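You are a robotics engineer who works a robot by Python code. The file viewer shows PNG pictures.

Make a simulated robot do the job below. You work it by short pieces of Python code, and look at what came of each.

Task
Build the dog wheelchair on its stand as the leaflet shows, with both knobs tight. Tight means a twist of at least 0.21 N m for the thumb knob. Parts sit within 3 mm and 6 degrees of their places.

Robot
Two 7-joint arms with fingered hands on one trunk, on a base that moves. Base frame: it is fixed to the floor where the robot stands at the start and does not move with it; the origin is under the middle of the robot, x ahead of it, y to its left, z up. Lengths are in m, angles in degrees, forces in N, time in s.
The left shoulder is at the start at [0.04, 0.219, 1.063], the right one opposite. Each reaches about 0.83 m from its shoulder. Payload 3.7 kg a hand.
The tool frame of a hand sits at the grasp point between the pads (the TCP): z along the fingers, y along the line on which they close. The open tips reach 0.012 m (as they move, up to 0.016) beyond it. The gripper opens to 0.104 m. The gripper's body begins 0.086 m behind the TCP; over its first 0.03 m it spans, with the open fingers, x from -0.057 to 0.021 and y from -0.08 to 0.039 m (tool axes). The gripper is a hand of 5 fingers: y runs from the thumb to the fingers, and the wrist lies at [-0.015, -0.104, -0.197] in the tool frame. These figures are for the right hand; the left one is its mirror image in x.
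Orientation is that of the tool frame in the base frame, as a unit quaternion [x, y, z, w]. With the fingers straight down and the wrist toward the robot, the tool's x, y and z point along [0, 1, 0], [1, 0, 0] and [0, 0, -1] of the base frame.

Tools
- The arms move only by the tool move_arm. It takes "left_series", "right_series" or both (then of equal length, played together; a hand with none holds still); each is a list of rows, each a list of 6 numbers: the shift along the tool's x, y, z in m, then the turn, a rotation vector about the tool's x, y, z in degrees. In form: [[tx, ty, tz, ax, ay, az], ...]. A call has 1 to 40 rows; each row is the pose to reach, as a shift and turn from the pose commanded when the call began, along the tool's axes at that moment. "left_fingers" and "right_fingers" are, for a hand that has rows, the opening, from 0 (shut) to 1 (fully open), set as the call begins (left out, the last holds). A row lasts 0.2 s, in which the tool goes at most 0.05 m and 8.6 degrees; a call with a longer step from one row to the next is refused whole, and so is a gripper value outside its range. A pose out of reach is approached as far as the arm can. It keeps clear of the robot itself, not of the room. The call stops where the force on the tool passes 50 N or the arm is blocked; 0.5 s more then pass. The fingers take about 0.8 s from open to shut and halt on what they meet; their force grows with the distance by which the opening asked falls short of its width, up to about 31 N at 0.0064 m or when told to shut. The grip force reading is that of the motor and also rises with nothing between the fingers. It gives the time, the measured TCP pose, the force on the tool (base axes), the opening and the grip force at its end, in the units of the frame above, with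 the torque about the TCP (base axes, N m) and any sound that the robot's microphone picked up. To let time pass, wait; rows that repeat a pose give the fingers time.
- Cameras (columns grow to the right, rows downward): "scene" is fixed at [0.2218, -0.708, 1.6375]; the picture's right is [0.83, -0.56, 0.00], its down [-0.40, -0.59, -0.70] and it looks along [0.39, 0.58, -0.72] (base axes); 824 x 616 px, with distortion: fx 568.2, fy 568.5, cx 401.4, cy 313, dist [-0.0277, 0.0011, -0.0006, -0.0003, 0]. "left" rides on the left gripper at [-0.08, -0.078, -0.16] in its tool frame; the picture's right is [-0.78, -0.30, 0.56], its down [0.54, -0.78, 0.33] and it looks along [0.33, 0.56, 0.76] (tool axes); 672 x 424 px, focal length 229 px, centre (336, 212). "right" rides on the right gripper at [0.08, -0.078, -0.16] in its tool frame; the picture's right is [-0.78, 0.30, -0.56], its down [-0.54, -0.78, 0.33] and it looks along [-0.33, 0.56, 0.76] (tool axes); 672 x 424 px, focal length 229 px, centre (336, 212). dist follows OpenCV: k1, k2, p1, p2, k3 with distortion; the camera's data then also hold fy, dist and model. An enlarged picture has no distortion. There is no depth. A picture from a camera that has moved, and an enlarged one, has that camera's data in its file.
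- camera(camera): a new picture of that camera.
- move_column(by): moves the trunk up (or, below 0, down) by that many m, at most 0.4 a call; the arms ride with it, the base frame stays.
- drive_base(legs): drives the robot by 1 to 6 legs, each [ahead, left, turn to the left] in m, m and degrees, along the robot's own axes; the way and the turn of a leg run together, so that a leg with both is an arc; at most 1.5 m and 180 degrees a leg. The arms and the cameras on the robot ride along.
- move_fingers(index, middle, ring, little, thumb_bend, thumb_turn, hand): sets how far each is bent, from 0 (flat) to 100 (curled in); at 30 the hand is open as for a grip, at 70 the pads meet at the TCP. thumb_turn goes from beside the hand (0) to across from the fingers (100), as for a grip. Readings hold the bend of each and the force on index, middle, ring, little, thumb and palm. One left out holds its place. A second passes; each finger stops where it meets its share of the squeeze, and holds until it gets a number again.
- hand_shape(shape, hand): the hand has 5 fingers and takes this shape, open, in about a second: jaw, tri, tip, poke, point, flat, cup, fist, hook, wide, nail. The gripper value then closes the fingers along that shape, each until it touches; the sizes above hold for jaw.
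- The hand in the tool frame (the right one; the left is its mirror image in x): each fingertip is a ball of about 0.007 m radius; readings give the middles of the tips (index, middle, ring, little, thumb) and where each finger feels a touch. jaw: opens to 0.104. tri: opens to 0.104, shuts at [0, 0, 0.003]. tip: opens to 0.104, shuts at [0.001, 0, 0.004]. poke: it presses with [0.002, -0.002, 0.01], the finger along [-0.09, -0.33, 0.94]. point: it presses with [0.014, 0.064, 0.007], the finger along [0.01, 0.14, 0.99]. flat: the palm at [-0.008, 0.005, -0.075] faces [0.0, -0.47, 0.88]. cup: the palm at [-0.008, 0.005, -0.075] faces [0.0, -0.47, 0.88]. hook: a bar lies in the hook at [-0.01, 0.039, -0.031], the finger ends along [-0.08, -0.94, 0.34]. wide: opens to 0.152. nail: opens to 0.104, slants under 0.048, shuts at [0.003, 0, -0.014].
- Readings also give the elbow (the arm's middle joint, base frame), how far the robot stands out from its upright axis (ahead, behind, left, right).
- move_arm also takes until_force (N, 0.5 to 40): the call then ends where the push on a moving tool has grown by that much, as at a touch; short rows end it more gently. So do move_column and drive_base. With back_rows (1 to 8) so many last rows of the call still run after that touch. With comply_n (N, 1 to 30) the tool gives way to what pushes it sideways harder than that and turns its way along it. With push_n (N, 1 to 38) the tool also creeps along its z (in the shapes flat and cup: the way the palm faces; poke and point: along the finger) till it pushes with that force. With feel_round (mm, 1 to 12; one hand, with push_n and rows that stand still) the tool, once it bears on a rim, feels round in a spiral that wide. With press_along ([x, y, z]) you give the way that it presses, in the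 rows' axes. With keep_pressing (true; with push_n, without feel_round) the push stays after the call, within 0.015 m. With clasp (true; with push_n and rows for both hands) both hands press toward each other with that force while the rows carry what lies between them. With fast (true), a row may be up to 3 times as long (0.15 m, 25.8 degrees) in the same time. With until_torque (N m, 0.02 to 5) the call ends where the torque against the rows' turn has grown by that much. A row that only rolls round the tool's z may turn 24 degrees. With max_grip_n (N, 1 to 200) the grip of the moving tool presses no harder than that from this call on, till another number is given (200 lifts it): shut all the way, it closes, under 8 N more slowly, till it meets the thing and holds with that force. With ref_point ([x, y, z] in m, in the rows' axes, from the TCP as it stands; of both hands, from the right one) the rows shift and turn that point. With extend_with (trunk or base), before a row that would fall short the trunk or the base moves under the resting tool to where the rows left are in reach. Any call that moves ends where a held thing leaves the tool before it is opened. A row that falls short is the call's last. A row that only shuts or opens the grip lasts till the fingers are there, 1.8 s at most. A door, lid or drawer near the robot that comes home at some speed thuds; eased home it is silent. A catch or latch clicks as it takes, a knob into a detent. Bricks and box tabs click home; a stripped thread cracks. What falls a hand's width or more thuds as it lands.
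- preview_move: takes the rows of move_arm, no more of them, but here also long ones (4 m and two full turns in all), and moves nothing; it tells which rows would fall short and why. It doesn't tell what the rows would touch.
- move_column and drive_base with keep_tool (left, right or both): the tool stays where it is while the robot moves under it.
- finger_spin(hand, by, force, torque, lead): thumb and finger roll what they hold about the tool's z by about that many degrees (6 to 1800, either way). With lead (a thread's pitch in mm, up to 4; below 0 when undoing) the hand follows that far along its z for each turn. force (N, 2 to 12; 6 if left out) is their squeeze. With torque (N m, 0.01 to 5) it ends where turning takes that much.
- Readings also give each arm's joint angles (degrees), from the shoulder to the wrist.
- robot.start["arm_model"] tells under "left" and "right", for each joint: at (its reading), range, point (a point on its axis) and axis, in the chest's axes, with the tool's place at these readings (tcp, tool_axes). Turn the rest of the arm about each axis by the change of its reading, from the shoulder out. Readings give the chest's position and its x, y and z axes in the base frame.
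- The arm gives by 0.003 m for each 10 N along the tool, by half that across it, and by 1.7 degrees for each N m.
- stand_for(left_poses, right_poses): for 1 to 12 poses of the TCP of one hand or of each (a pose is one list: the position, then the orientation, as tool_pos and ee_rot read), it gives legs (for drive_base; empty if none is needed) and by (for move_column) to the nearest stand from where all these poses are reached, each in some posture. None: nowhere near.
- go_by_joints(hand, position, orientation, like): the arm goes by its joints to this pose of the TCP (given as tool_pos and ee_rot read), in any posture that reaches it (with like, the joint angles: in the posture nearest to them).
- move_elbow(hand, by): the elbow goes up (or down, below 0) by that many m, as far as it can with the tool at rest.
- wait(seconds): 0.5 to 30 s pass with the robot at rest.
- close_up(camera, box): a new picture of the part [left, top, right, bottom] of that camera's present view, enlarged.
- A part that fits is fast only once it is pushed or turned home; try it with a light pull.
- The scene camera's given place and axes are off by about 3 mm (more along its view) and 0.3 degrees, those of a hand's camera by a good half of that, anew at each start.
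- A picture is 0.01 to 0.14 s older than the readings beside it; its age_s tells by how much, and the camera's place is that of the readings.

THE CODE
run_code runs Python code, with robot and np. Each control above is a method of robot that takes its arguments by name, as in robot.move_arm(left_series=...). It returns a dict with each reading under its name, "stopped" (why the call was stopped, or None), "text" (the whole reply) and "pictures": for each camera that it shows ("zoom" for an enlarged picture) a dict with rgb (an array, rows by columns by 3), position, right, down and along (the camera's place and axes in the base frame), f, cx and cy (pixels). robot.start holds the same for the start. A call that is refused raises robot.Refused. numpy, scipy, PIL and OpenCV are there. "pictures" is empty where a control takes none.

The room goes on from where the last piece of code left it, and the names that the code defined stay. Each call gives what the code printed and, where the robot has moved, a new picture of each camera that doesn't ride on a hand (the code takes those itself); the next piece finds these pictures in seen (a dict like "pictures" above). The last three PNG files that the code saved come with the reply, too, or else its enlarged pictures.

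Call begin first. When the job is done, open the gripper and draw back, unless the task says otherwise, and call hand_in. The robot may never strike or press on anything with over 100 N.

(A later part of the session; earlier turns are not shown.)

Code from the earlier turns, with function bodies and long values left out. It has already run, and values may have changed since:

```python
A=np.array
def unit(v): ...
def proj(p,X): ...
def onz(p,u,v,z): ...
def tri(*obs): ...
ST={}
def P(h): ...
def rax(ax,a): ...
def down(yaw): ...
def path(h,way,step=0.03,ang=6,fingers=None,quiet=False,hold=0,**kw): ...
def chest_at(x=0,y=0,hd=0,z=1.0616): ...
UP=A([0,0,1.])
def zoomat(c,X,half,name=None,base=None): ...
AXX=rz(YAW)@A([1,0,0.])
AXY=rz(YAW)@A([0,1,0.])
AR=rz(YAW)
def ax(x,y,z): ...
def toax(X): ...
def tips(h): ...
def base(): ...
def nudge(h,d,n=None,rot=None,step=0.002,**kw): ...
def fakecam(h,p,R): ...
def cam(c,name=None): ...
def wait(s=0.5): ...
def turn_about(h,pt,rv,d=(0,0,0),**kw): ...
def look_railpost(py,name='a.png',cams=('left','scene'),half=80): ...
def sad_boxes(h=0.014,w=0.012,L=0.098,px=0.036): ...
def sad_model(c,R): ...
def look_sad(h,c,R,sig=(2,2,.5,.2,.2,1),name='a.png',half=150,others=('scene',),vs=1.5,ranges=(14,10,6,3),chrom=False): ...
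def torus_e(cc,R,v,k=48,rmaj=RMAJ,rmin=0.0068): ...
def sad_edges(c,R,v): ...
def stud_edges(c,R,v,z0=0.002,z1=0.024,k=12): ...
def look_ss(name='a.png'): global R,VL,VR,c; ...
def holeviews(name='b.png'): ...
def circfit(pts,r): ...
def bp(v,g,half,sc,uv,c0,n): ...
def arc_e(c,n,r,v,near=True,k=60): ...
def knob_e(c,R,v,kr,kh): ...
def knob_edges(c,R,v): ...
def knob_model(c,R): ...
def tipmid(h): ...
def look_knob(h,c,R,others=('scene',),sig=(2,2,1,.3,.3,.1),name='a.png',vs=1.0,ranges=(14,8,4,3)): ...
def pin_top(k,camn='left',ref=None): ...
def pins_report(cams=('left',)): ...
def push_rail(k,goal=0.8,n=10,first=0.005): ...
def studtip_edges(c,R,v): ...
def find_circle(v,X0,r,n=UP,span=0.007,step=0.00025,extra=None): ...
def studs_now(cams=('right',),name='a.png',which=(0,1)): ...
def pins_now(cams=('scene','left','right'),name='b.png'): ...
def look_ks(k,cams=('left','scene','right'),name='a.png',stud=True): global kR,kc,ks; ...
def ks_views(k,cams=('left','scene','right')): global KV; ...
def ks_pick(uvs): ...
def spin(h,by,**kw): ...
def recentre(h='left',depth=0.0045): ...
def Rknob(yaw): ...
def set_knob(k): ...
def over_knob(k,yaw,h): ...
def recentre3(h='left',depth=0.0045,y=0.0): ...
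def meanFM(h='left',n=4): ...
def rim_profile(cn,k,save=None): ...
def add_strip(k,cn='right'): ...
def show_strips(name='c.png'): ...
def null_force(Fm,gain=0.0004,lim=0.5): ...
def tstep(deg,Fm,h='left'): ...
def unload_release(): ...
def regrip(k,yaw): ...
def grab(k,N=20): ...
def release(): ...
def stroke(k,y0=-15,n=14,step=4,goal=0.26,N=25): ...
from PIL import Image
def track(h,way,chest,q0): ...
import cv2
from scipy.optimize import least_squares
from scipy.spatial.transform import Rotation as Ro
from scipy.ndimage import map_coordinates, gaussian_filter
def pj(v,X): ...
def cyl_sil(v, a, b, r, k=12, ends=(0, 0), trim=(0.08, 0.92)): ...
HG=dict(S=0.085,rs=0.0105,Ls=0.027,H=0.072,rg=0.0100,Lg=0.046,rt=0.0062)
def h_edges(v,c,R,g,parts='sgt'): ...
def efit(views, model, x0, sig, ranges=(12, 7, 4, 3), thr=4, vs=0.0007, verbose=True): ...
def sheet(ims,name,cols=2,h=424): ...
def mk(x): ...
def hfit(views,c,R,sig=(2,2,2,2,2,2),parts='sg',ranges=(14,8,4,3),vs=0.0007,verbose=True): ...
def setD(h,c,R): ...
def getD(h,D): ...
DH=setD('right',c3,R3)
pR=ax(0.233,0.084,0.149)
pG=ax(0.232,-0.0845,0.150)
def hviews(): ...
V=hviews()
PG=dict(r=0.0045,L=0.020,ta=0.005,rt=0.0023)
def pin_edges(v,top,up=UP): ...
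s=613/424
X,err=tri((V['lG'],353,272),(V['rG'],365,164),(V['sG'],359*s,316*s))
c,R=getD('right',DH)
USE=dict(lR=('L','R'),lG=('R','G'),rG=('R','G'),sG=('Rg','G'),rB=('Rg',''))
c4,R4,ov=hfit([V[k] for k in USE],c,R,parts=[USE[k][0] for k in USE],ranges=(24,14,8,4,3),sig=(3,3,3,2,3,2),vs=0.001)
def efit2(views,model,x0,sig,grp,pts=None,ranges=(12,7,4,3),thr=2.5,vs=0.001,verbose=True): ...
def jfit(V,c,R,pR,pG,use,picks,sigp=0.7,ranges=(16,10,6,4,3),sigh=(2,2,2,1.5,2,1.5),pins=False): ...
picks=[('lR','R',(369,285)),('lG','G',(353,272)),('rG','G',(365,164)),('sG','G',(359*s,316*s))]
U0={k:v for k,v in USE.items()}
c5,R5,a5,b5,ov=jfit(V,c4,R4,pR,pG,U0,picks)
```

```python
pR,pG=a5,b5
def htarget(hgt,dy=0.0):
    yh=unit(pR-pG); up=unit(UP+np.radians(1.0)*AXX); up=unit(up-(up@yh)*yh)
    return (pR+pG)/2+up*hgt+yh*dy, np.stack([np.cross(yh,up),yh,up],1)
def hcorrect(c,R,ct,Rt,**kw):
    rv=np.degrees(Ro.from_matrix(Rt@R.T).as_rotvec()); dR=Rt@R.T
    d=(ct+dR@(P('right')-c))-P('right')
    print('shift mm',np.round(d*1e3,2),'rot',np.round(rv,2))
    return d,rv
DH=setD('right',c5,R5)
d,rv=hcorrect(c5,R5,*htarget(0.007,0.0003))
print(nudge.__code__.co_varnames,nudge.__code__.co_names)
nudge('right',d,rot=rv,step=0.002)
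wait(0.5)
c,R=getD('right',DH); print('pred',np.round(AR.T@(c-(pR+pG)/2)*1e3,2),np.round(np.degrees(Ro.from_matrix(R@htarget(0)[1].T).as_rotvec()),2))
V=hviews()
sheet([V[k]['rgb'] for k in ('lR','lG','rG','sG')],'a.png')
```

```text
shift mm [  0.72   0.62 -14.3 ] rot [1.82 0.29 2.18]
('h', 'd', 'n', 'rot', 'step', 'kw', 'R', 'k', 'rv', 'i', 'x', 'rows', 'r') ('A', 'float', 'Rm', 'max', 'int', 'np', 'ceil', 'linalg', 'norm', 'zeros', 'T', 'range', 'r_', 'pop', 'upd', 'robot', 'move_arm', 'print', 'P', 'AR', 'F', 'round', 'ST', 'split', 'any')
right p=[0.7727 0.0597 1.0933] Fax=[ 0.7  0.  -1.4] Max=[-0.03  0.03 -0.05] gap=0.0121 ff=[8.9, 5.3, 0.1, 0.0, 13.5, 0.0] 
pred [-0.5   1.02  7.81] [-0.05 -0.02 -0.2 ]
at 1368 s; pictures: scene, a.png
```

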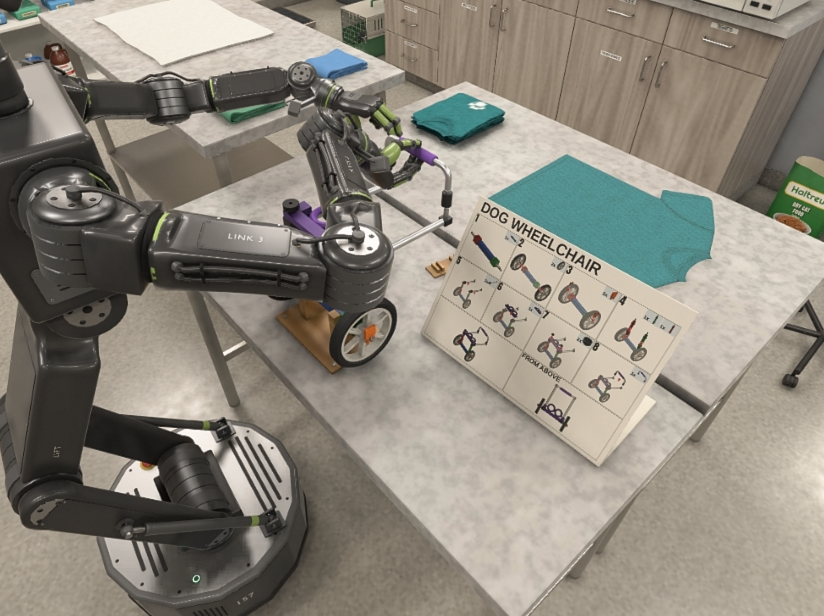

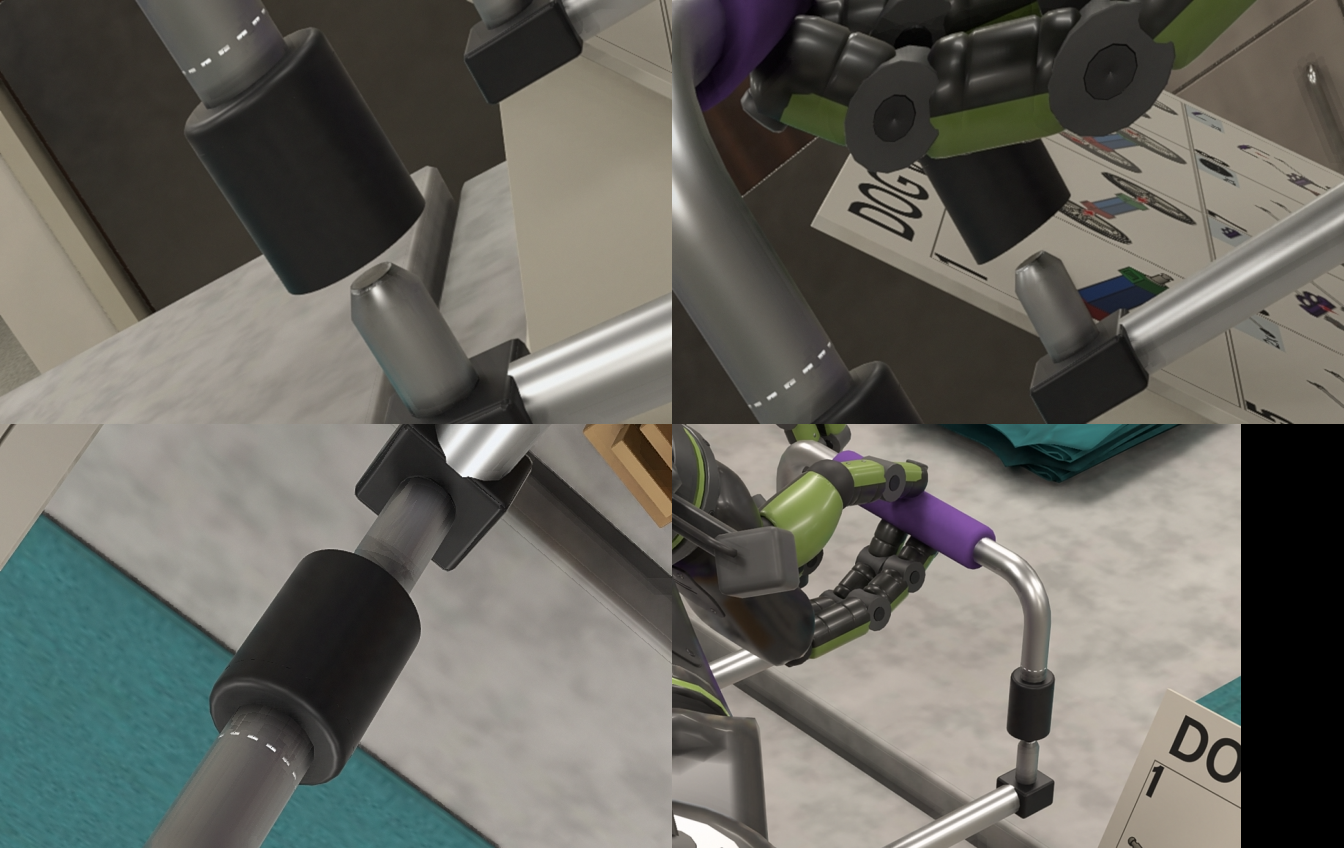

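```python
PG.update(r=0.0052,L=0.021,ta=0.006)
def pin_edges(v,top,up=unit(UP+np.radians(1.0)*AXX)):
    return cyl_sil(v,top-up*PG.get('lo',0.017),top-up*PG.get('hi',0.008),PG['r'],k=10,trim=(0,1))
picks=[('lR','R',(371,276)),('lG','G',(357,260))]
U1=dict(lR=('L','R'),lG=('R','G'),rG=('R','G'),sG=('Rg','G'),rB=('Rg',''))
c6,R6,a6,b6,ov=jfit(V,c,R,pR,pG,U1,picks,sigp=0.4,ranges=(10,6,4,3),pins=True)
sheet(ov[:4],'a.png')
```

```text
fit pts [56, 50, 56, 91, 62] med px [0.8, 0.53, 0.58, 0.47, 0.27] cam shifts mm [ 0.4 -0.6  0.8  0.   0.3 -0.8 -0.4  0.3 -0.5]
x [-0.   -0.25 -1.63 -0.1   0.48 -0.08 -0.04 -0.15  0.04  0.05  0.15 -0.04  0.23  0.08  0.07]
socket-pin (ax mm) red [-0.31  1.83  5.92] green [-1.25 -0.39  6.3 ] pin spacing 167.8
handle up in ax [1.47 0.18] deg; pins [0.234  0.0836 0.1484] [ 0.2339 -0.0842  0.1485]
at 1368 s; pictures: a.png
```

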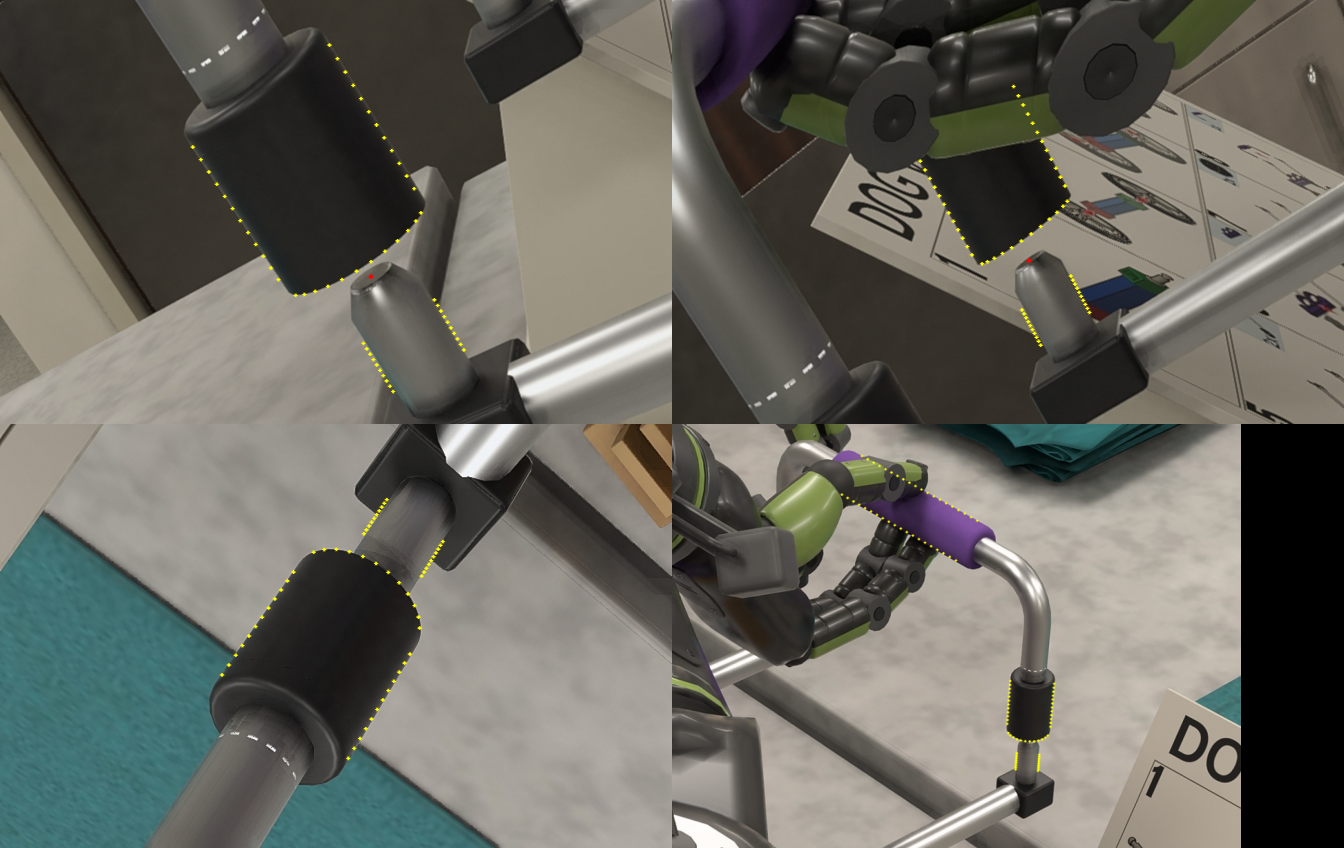

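```python
PG['r']=0.005
DH=setD('right',c6,R6); pR,pG=a6,b6
V1=dict(V)
def lview(yaw,tl,C):
    R=down(yaw); R2=rax(R[:,0],-tl)@R
    if R2[:,2]@R[:,1]<0: R2=rax(R[:,0],tl)@R
    return C-R2@A([-0.08,-0.078,-0.16]),R2
p,R=lview(-12,30,ax(0.06,0.165,0.235)); print(toax(p))
ch=chest_at(*base()[:2],0,ST['chest position'][2])
pm_,Rm_=lview(-33,32,ax(0.115,0.24,0.24))
track('left',[(pm_,Rm_),(p,R)],ch,ST['left_joint angles'])
fc=fakecam('left',p,R); print(proj(fc,pR),proj(fc,pG))
path('left',[(pm_,Rm_),(p,R)],step=0.015,ang=4)
wait(0.5)
print(P('right'))
w=cam('left')
V2=dict(mR=zoomat('left',pR+UP*0.012,56),rG=zoomat('right',pG+UP*0.012,56))
sheet([w['rgb'],V2['mR']['rgb'],V2['rG']['rgb']],'a.png')
```

```text
[0.2256 0.1924 0.1354]
[0.798 0.269 1.01 ] [ 56.  41. -61.  90.  47. -28.  19.] margin 54
[0.743 0.25  1.   ] [ 47.  35. -57. 109.   6. -60.  56.] margin 35
[425.5193 153.2468] [582.4455  11.7942]
left t=1371.5 p=[0.742  0.25   1.0012] F=[-0.2 -0.1 -0.1] M=[-0.03  0.03 -0.03] gap=0.0397 grip=0.1 j=[ 43.  36. -54. 111.   6. -60.  54.]
   >> left joints allow a turn about the tool's z of: [230.0, -110.0]
[0.7726 0.0598 1.0935]
at 1372 s; pictures: scene, a.png
```

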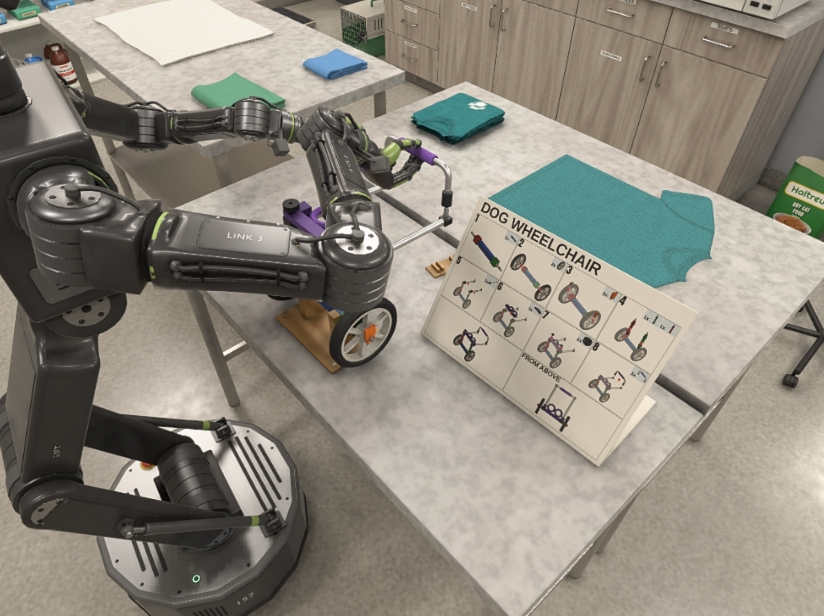

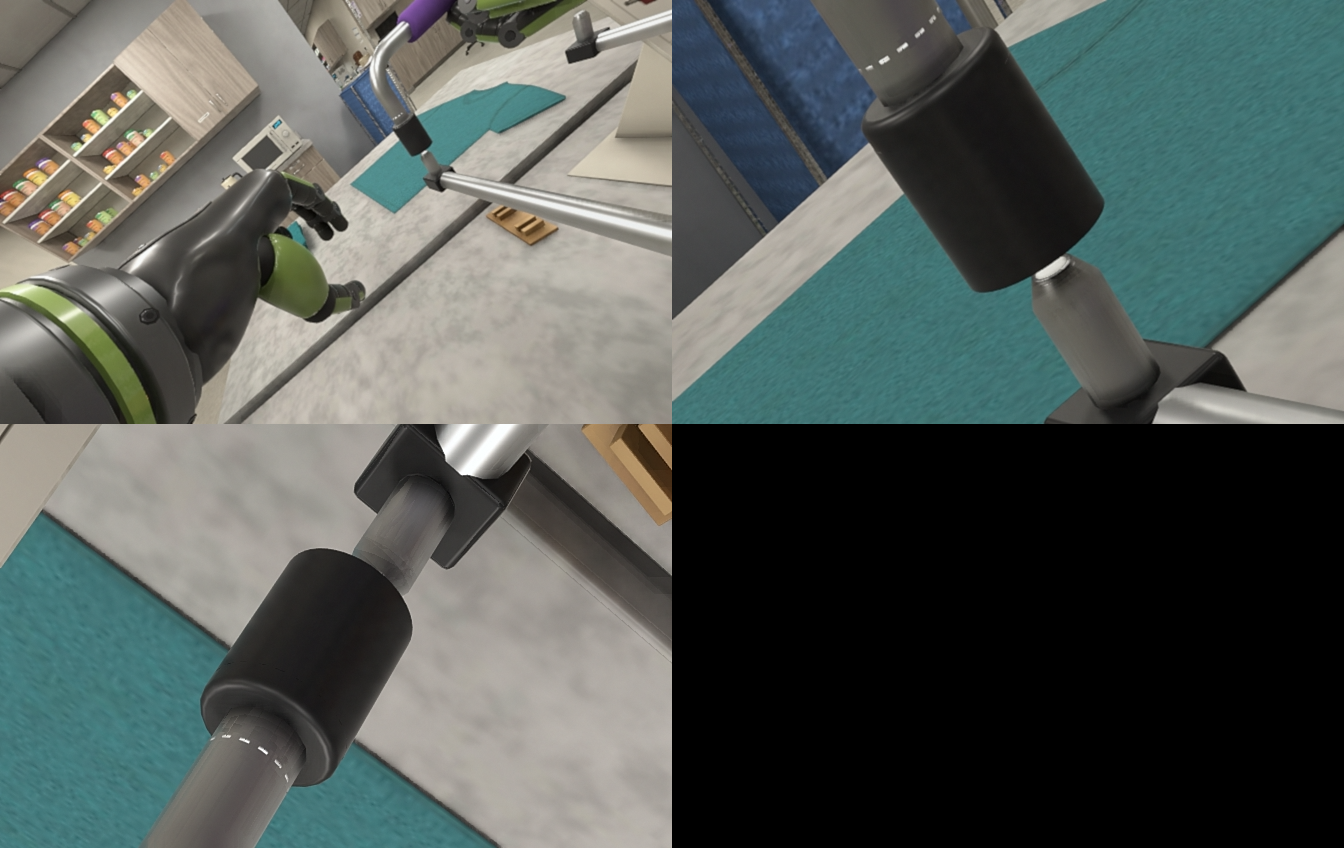

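```python
def hviews2():
    c,R=getD('right',DH)
    return dict(lR=zoomat('left',pR+UP*0.006,56), rG=zoomat('right',pG+UP*0.012,56), sG=zoomat('scene',(pG*0.7+pR*0.3)+UP*0.03,69), rB=zoomat('right',c+R@A([0,-0.045,0.04]),125), lB=zoomat('left',c+R@A([0,0.06,0.05]),90))
U2=dict(lR=('L','R'),rG=('R','G'),sG=('Rg','G'),rB=('Rg',''),lB=('Lg',''))
for i in range(3):
    V=hviews2(); c,R=getD('right',DH)
    c7,R7,a7,b7,ov=jfit(V,c,R,pR,pG,U2,[],sigp=0.7,ranges=(10,6,4,3),pins=True,sigh=(1.5,1.5,1.5,1,1,1))
    print(ST['right_finger forces'],tips('right')[[0,1,4]].ravel())
    if i<2: wait(1.0)
sheet(ov[:2]+ov[2:3]+ov[4:],'a.png')
```

```text
fit pts [56, 56, 89, 63, 8] med px [0.23, 0.24, 0.25, 0.24, 0.27] cam shifts mm [ 0.2 -0.9  1.4 -0.1  0.3 -0.9 -0.5  0.1 -0.2]
x [-0.82 -1.02  0.64 -0.79 -0.02  0.27 -0.1  -0.09  0.    0.08  0.08 -0.   -0.19 -0.07  0.  ]
socket-pin (ax mm) red [-1.39  0.93  5.54] green [-1.54 -1.43  8.24] pin spacing 167.6
handle up in ax [1.48 0.96] deg; pins [0.2337 0.0835 0.1484] [ 0.2338 -0.0841  0.1485]
[9.0, 5.4, 0.0, 0.0, 13.6, 0.0] [ 0.0093  0.0118  0.0039 -0.0092  0.0125  0.0047 -0.0005 -0.0167  0.0027]
fit pts [56, 56, 91, 64, 7] med px [0.23, 0.26, 0.27, 0.27, 0.3] cam shifts mm [ 0.2 -0.9  1.5 -0.1  0.3 -0.9 -0.5 -0.  -0.3]
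x [-0.72 -1.27  0.67 -1.03 -0.11  0.28 -0.14 -0.06  0.    0.11  0.06 -0.   -0.27  0.01  0.  ]
socket-pin (ax mm) red [-1.22  0.52  5.19] green [-1.42 -1.75  8.64] pin spacing 167.7
handle up in ax [1.42 1.22] deg; pins [0.2336 0.0836 0.1484] [ 0.2338 -0.0841  0.1485]
[9.0, 5.5, 0.0, 0.0, 13.5, 0.0] [ 0.0093  0.0118  0.0039 -0.0092  0.0125  0.0047 -0.0005 -0.0167  0.0027]
fit pts [50, 56, 91, 63, 11] med px [0.22, 0.28, 0.25, 0.26, 0.28] cam shifts mm [ 0.3 -0.9  0.4 -0.2  0.4 -0.4 -0.5  0.2  0.1]
x [-0.75 -0.47  0.15 -0.12  0.08  0.23 -0.09  0.01  0.    0.07 -0.02 -0.   -0.22 -0.1   0.  ]
socket-pin (ax mm) red [-1.17  1.39  6.04] green [-1.4  -0.77  6.74] pin spacing 167.8
handle up in ax [1.5  0.29] deg; pins [0.2336 0.0836 0.1484] [ 0.2338 -0.0843  0.1485]
[9.3, 5.0, 0.0, 0.0, 13.5, 0.0] [ 0.0103  0.012   0.0041 -0.0092  0.0125  0.0047  0.0013 -0.0176  0.0029]
at 1374 s; pictures: scene, a.png
```

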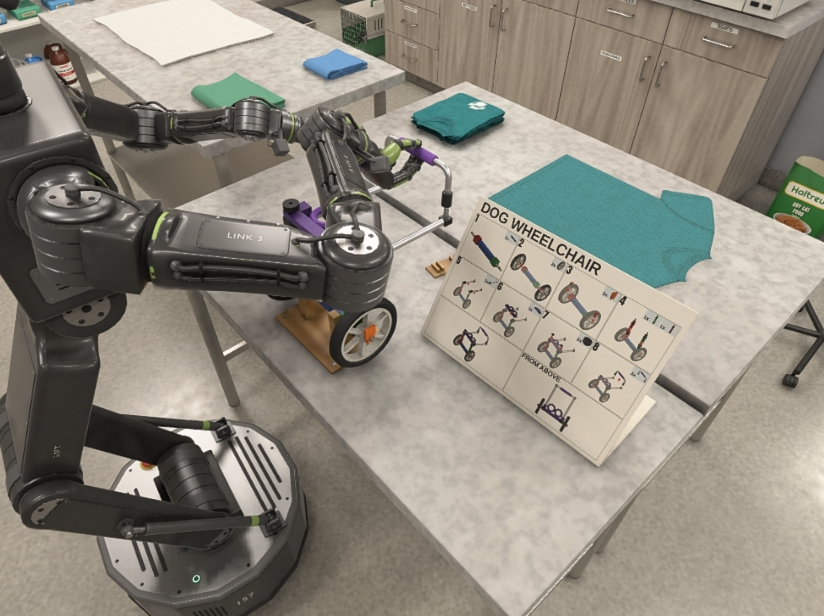

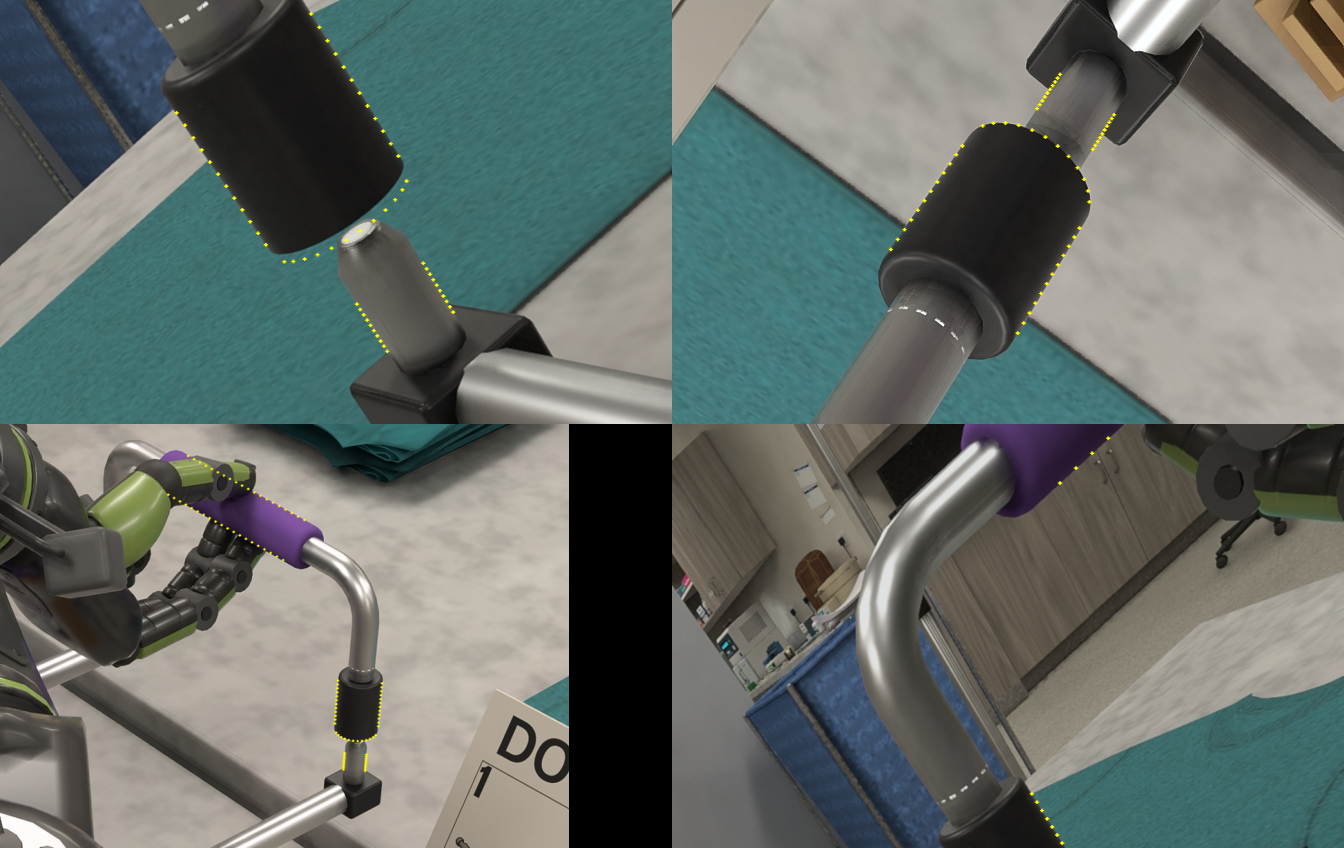

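```python
pR,pG=a7,b7; DH=setD('right',c7,R7)
print(meanFM('right',8))
nudge('right',AXX*0.0012-UP*0.002,step=0.001,hold=2)
F0,M0=meanFM('right',10); print('base',F0,M0)
dn=-unit(UP+np.radians(1.0)*AXX)
def hstep(d,n=6):
    nudge('right',d,step=0.001)
    f,m=meanFM('right',n)
    c,R=getD('right',DH)
    print('   h',round((c-(pR+pG)/2)[2]*1e3,1),'dF',np.round(f-F0,2),'dM',np.round(m-M0,3),ST['right_finger forces'])
    return f-F0
for i in range(5):
    df=hstep(dn*0.002)
    if np.abs(df).max()>1.0: break
V=hviews2()
sheet([V[k]['rgb'] for k in ('lR','rG','sG','rB')],'a.png')
```

```text
(array([ 0.1125, -0.0375, -0.6625]), array([-0.0012, -0.0025, -0.0025]))
right p=[0.7737 0.0602 1.0916] Fax=[-0.3  0.1 -1.2] Max=[ 0.03  0.02 -0.02] gap=0.0129 ff=[8.8, 5.0, 0.0, 0.0, 13.1, 0.0] 
base [ 0.26 -0.11 -0.88] [ 0.005  0.011 -0.007]
right p=[0.7749 0.0579 1.0901] Fax=[-0.6  0.4  0.5] Max=[0.   0.04 0.04] gap=0.0131 ff=[10.0, 3.6, 0.0, 0.0, 13.1, 0.0] 
   h 3.5 dF [-0.46  0.04  0.26] dM [-0.015 -0.021  0.009] [8.9, 4.9, 0.1, 0.0, 13.0, 0.0]
right p=[0.7734 0.06   1.0889] Fax=[ 0.2  0.2 -0.7] Max=[-0.03  0.02  0.01] gap=0.0129 ff=[9.0, 4.8, 0.0, 0.1, 13.0, 0.0] 
   h 2.6 dF [-0.54 -0.01  0.1 ] dM [ 0.005 -0.009  0.012] [9.0, 4.7, 0.1, 0.1, 13.0, 0.1]
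right p=[0.7726 0.061  1.0873] Fax=[ 0.8 -0.6 -0.5] Max=[-0.02  0.03 -0.02] gap=0.0129 ff=[9.0, 4.8, 0.1, 0.0, 13.0, 0.0] 
   h 1.0 dF [ 0.04 -0.29  0.31] dM [-0.003 -0.024  0.009] [9.0, 4.8, 0.0, 0.0, 13.1, 0.1]
right p=[0.7736 0.0598 1.0839] Fax=[-0.3  0.1 -0.5] Max=[ 0.04 -0.06 -0.02] gap=0.0129 ff=[8.8, 4.8, 0.1, 0.0, 13.3, 0.1] 
   h -2.4 dF [-0.36 -0.22  0.71] dM [-0.013 -0.021  0.01 ] [8.8, 4.8, 0.1, 0.0, 13.1, 0.1]
right p=[0.7731 0.0588 1.0821] Fax=[ 0.6  0.1 -0.1] Max=[-0.01 -0.03  0.02] gap=0.0128 ff=[8.8, 4.8, 0.0, 0.0, 13.8, 0.0] 
   h -4.2 dF [0.04 1.16 1.05] dM [-0.003 -0.049  0.027] [8.7, 4.8, 0.1, 0.0, 13.6, 0.1]
at 1394 s; pictures: scene, a.png
```

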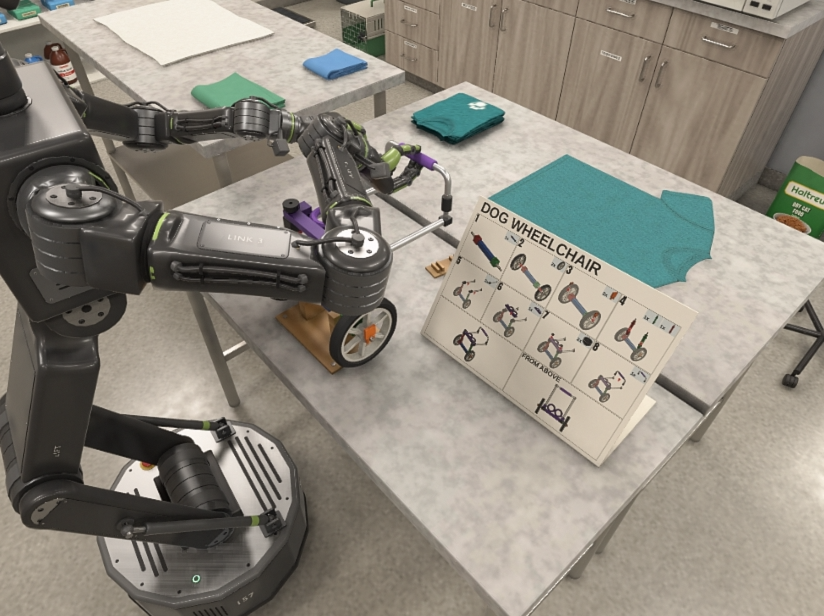

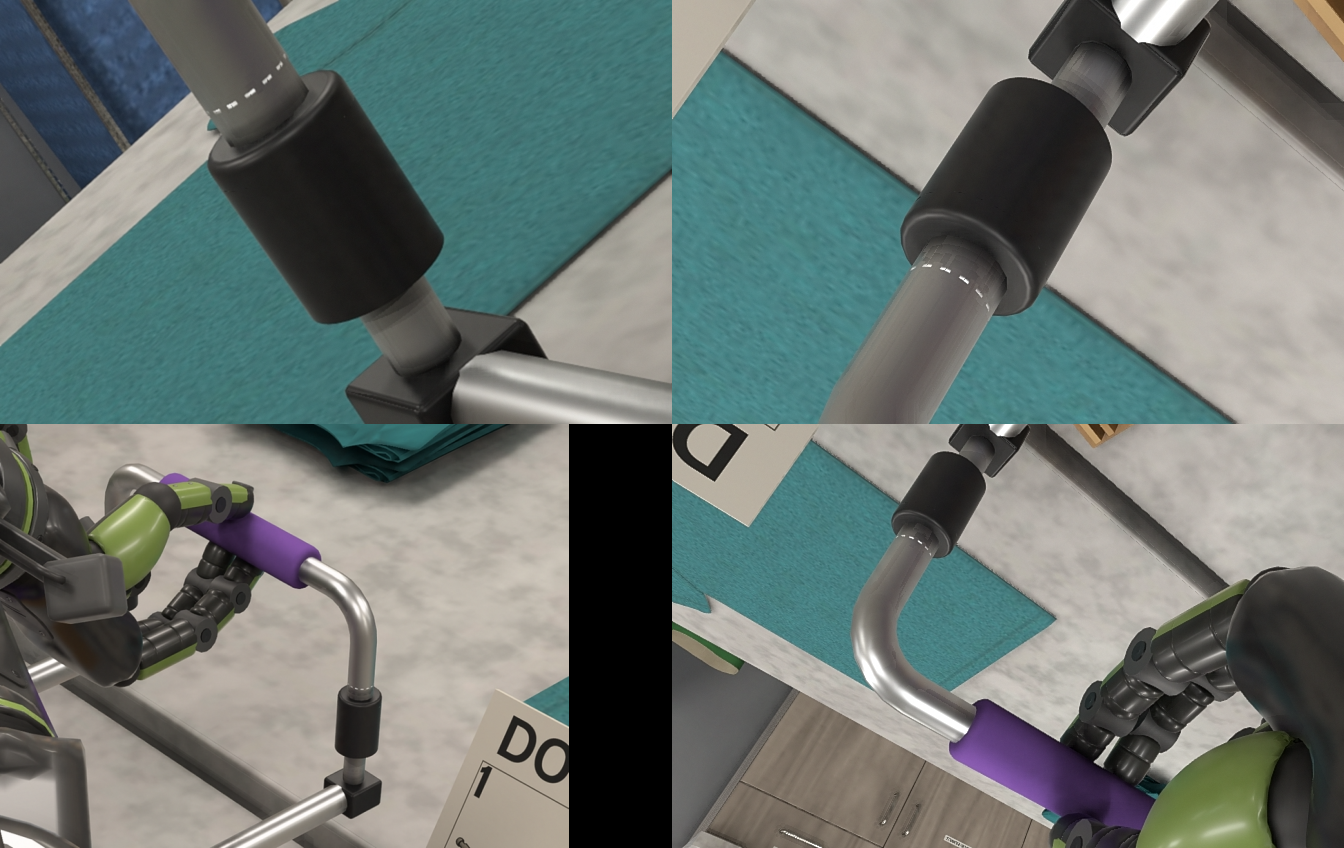

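```python
PG.update(lo=0.018,hi=0.012)
c,R=getD('right',DH)
c8,R8,a8,b8,ov=jfit(V,c,R,pR,pG,U2,[],sigp=0.7,ranges=(10,6,4,3),pins=True,sigh=(1.5,1.5,1.5,1,1,1))
df=hstep(AXY*0.0007+dn*0.0005,n=8)
for i in range(4):
    lat=np.clip(df*A([1,1,0])*0.0004,-0.0005,0.0005)
    df=hstep(dn*0.0015+lat,n=8)
    if df[2]>2.0 or np.abs(df[:2]).max()>1.5: break
V=hviews2()
sheet([V[k]['rgb'] for k in ('lR','rG','sG','rB')],'a.png')
```

```text
fit pts [56, 55, 90, 64, 8] med px [0.23, 0.23, 0.28, 0.23, 0.25] cam shifts mm [ 0.7 -0.4  1.2 -0.1  0.  -0.8 -0.6  0.2 -0.1]
x [ 0.21 -0.45  0.41 -1.01 -0.48 -0.03 -0.02  0.02  0.   -0.02 -0.02  0.   -0.4   0.01  0.01]
socket-pin (ax mm) red [-0.46  0.56 -6.23] green [-0.99 -1.51 -2.25] pin spacing 167.9
handle up in ax [1.08 1.39] deg; pins [0.2332 0.0836 0.1484] [ 0.2333 -0.0842  0.1485]
right p=[0.7726 0.0602 1.0821] Fax=[ 0.6 -0.3  0.3] Max=[-0.02 -0.03 -0.02] gap=0.0128 ff=[8.8, 4.8, 0.0, 0.0, 13.4, 0.0] 
   h -4.2 dF [0.06 0.14 0.48] dM [-0.002 -0.054  0.037] [8.9, 4.8, 0.1, 0.0, 13.3, 0.0]
right p=[0.7711 0.0606 1.0809] Fax=[0.2 1.  0.4] Max=[0.03 0.01 0.01] gap=0.0128 ff=[8.7, 5.0, 0.0, 0.1, 13.8, 0.0] 
   h -5.4 dF [-0.05  1.5   1.58] dM [-0.03  -0.05   0.041] [8.5, 5.0, 0.1, 0.1, 14.2, 0.0]
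right p=[0.7716 0.0615 1.0797] Fax=[-0.2  1.4  1.4] Max=[-0.04 -0.05 -0.02] gap=0.0128 ff=[8.4, 5.0, 0.1, 0.0, 14.3, 0.0] 
   h -6.7 dF [0.63 1.3  1.64] dM [-0.039 -0.047  0.023] [8.4, 5.1, 0.0, 0.0, 14.2, 0.0]
right p=[0.7731 0.0613 1.0791] Fax=[-0.1  0.   0.9] Max=[-0.08 -0.02  0.03] gap=0.0128 ff=[7.9, 5.0, 0.1, 0.0, 14.5, 0.0] 
   >> heard: pop
   h -7.3 dF [-0.02  1.18  2.44] dM [-0.078 -0.056  0.02 ] [7.7, 5.4, 0.1, 0.1, 14.8, 0.0]
at 1406 s; pictures: scene, a.png
```

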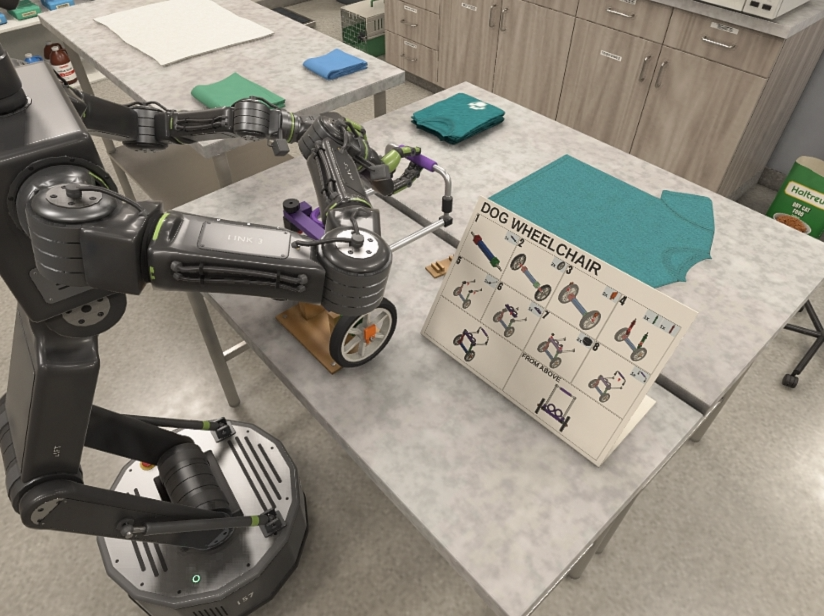

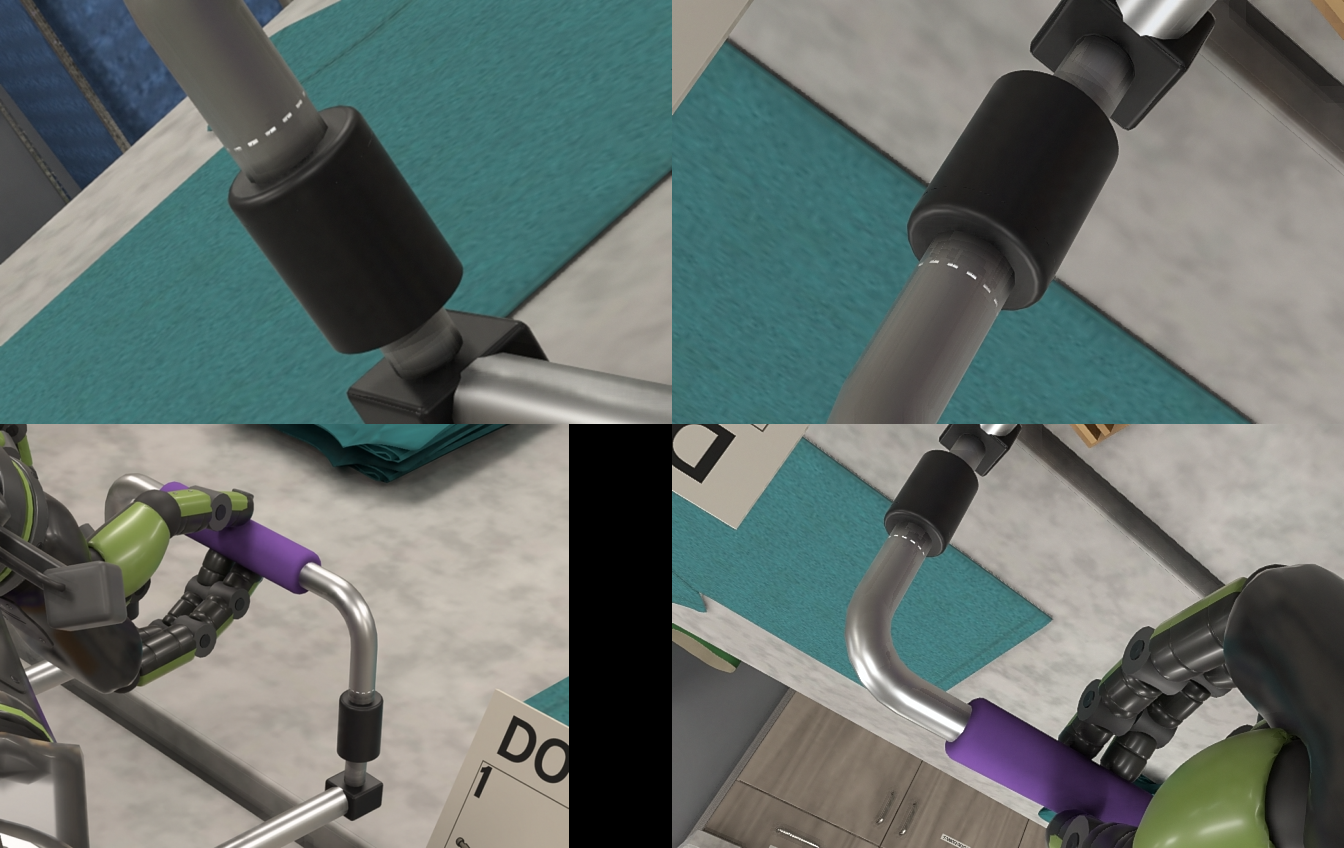

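```python
PG.update(lo=0.0195,hi=0.016)
c,R=getD('right',DH)
Rg=Ro.from_rotvec(np.radians(-2.8)*AXX).as_matrix()@R; cg=(c+R[:,2]*0.075)-Rg[:,2]*0.075
c8,R8,a8,b8,ov=jfit(V,cg,Rg,pR,pG,U2,[],sigp=0.7,ranges=(14,10,6,4,3),pins=True,sigh=(1.5,1.5,1.5,1.5,1,1))
sheet(ov[:4],'a.png')
zoomat('scene',ax(0,0,0.08),100,'b.png'); cam('right','c.png');
```

```text
fit pts [55, 52, 90, 64, 7] med px [0.2, 0.28, 0.26, 0.24, 0.26] cam shifts mm [ 0.7 -0.1  1.  -0.2  0.6 -0.7 -0.6  0.  -0.2]
x [ 0.05  1.4   0.01  0.83 -0.23  0.3   0.13  0.33 -0.   -0.18 -0.41  0.   -0.4  -0.64  0.01]
socket-pin (ax mm) red [ -0.4    0.39 -11.72] green [ 0.24 -0.94 -4.69] pin spacing 168.5
handle up in ax [1.05 2.43] deg; pins [0.2333 0.0833 0.1484] [ 0.2331 -0.0852  0.1485]
at 1406 s; pictures: a.png, b.png, c.png
```

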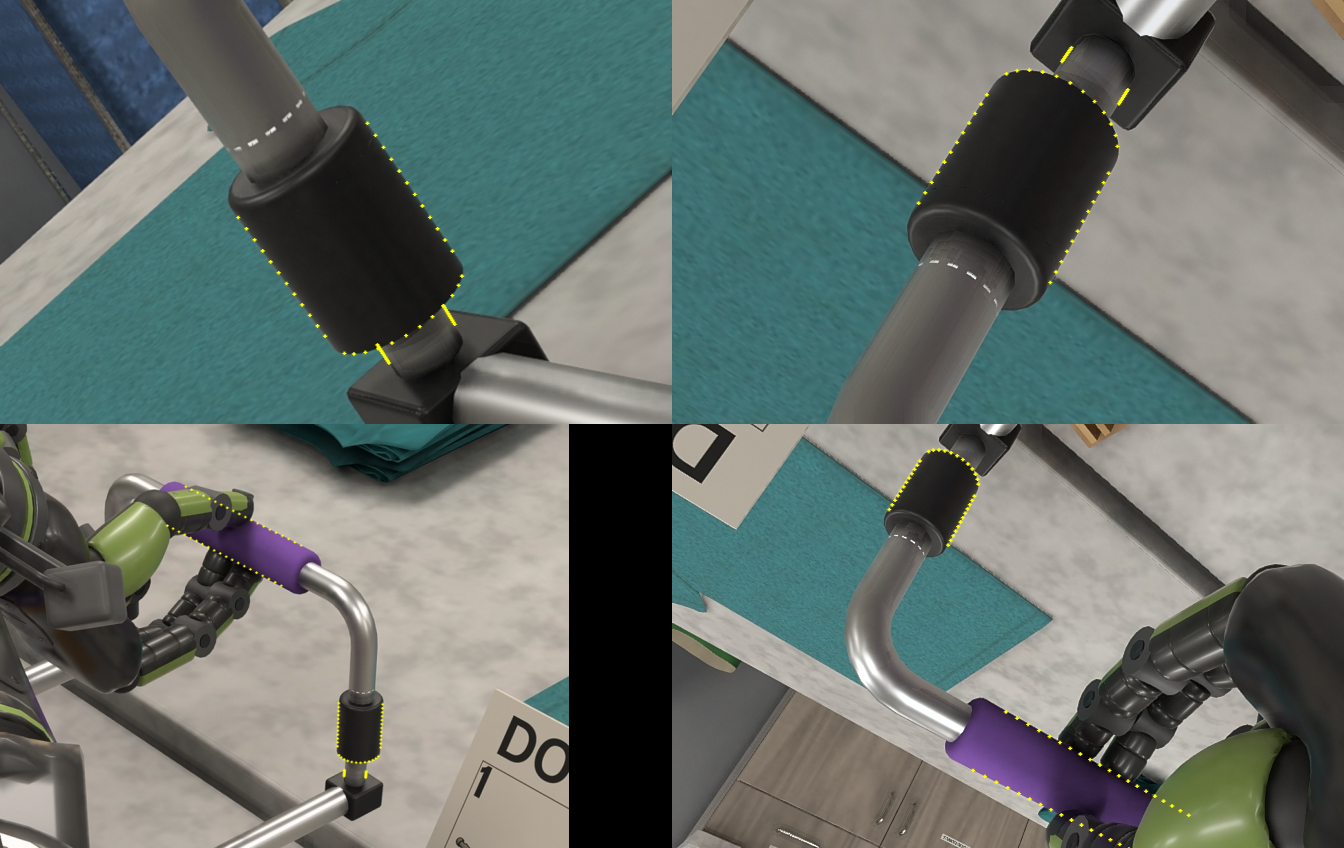

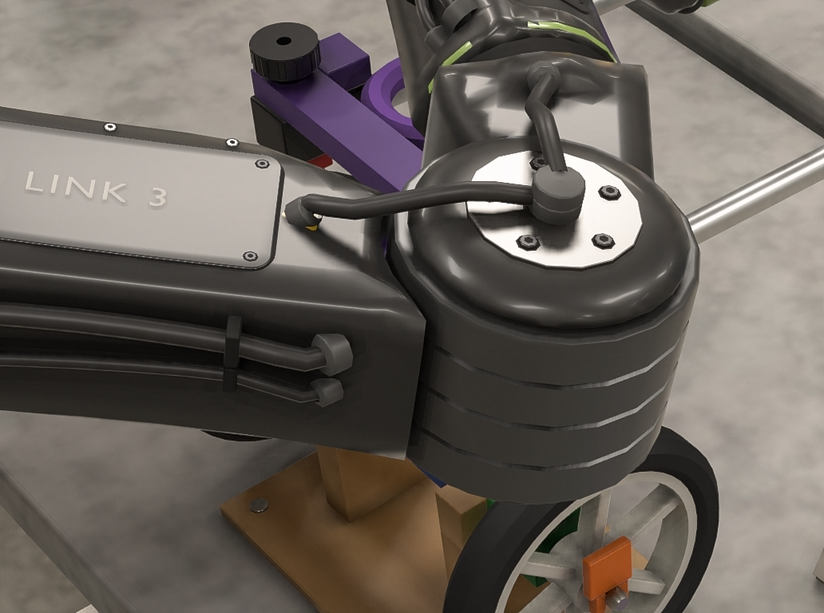

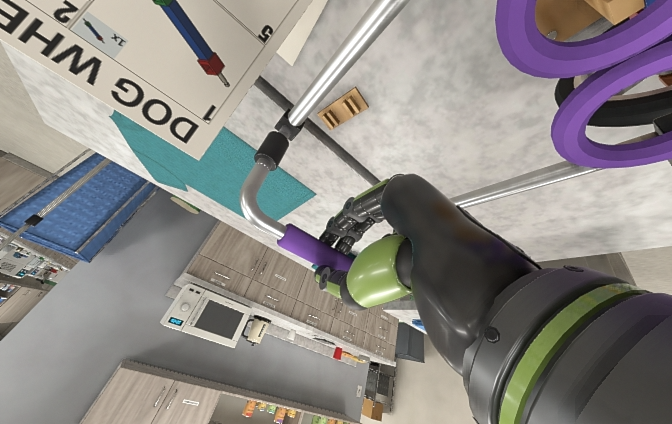

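```python
def hroll(deg,d,piv,n=8):
    dR=Ro.from_rotvec(np.radians(deg)).as_matrix()
    dd=piv+dR@(P('right')-piv)-P('right')+d
    nudge('right',dd,rot=deg,step=0.0007)
    f,m=meanFM('right',n)
    c,R=getD('right',DH)
    print('   h',round((c-(pR+pG)/2)[2]*1e3,1),'dF',np.round(f-F0,2),'dM',np.round(m-M0,3),ST['right_finger forces'])
    return f-F0,m-M0
for i in range(2):
    df,dm=hroll(AXX*0.8,AXY*0.0008,c8)
V=hviews2()
c9,R9,a9,b9,ov=jfit(V,c8,R8,a8,b8,U2,[],sigp=0.7,ranges=(18,12,6,4,3),pins=True,sigh=(1.5,1.5,2,1.5,1,1))
sheet(ov[:4],'a.png')
```

```text
right p=[0.774  0.061  1.0771] Fax=[0.2 1.5 1.8] Max=[-0.1   0.01  0.05] gap=0.0132 ff=[7.5, 5.8, 0.0, 0.0, 14.8, 0.0] 
   h -9.2 dF [-0.34  1.25  2.2 ] dM [-0.075 -0.02   0.003] [7.6, 5.7, 0.0, 0.0, 14.8, 0.0]
right p=[0.7741 0.0606 1.0775] Fax=[1.  1.2 2. ] Max=[ 0.01 -0.03  0.  ] gap=0.0132 ff=[7.6, 5.9, 0.0, 0.0, 14.7, 0.0] 
   h -8.8 dF [-0.2   1.72  2.13] dM [-0.1   -0.035  0.024] [7.7, 5.7, 0.0, 0.1, 14.4, 0.0]
fit pts [51, 55, 89, 62, 13] med px [0.51, 0.28, 0.34, 0.26, 0.5] cam shifts mm [ 1.1 -0.8 -0.   0.4  0.1 -0.5 -0.8  0.6  0.3]
x [ 1.19 -0.1  -1.02  0.06 -0.7  -0.24  0.06  0.29 -0.   -0.   -0.29  0.    0.51 -0.05 -0.01]
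socket-pin (ax mm) red [  0.58  -0.02 -12.76] green [ 0.56 -0.78 -5.66] pin spacing 169.1
handle up in ax [0.36 2.45] deg; pins [0.2339 0.0834 0.1484] [ 0.2335 -0.0857  0.1485]
at 1412 s; pictures: scene, a.png
```

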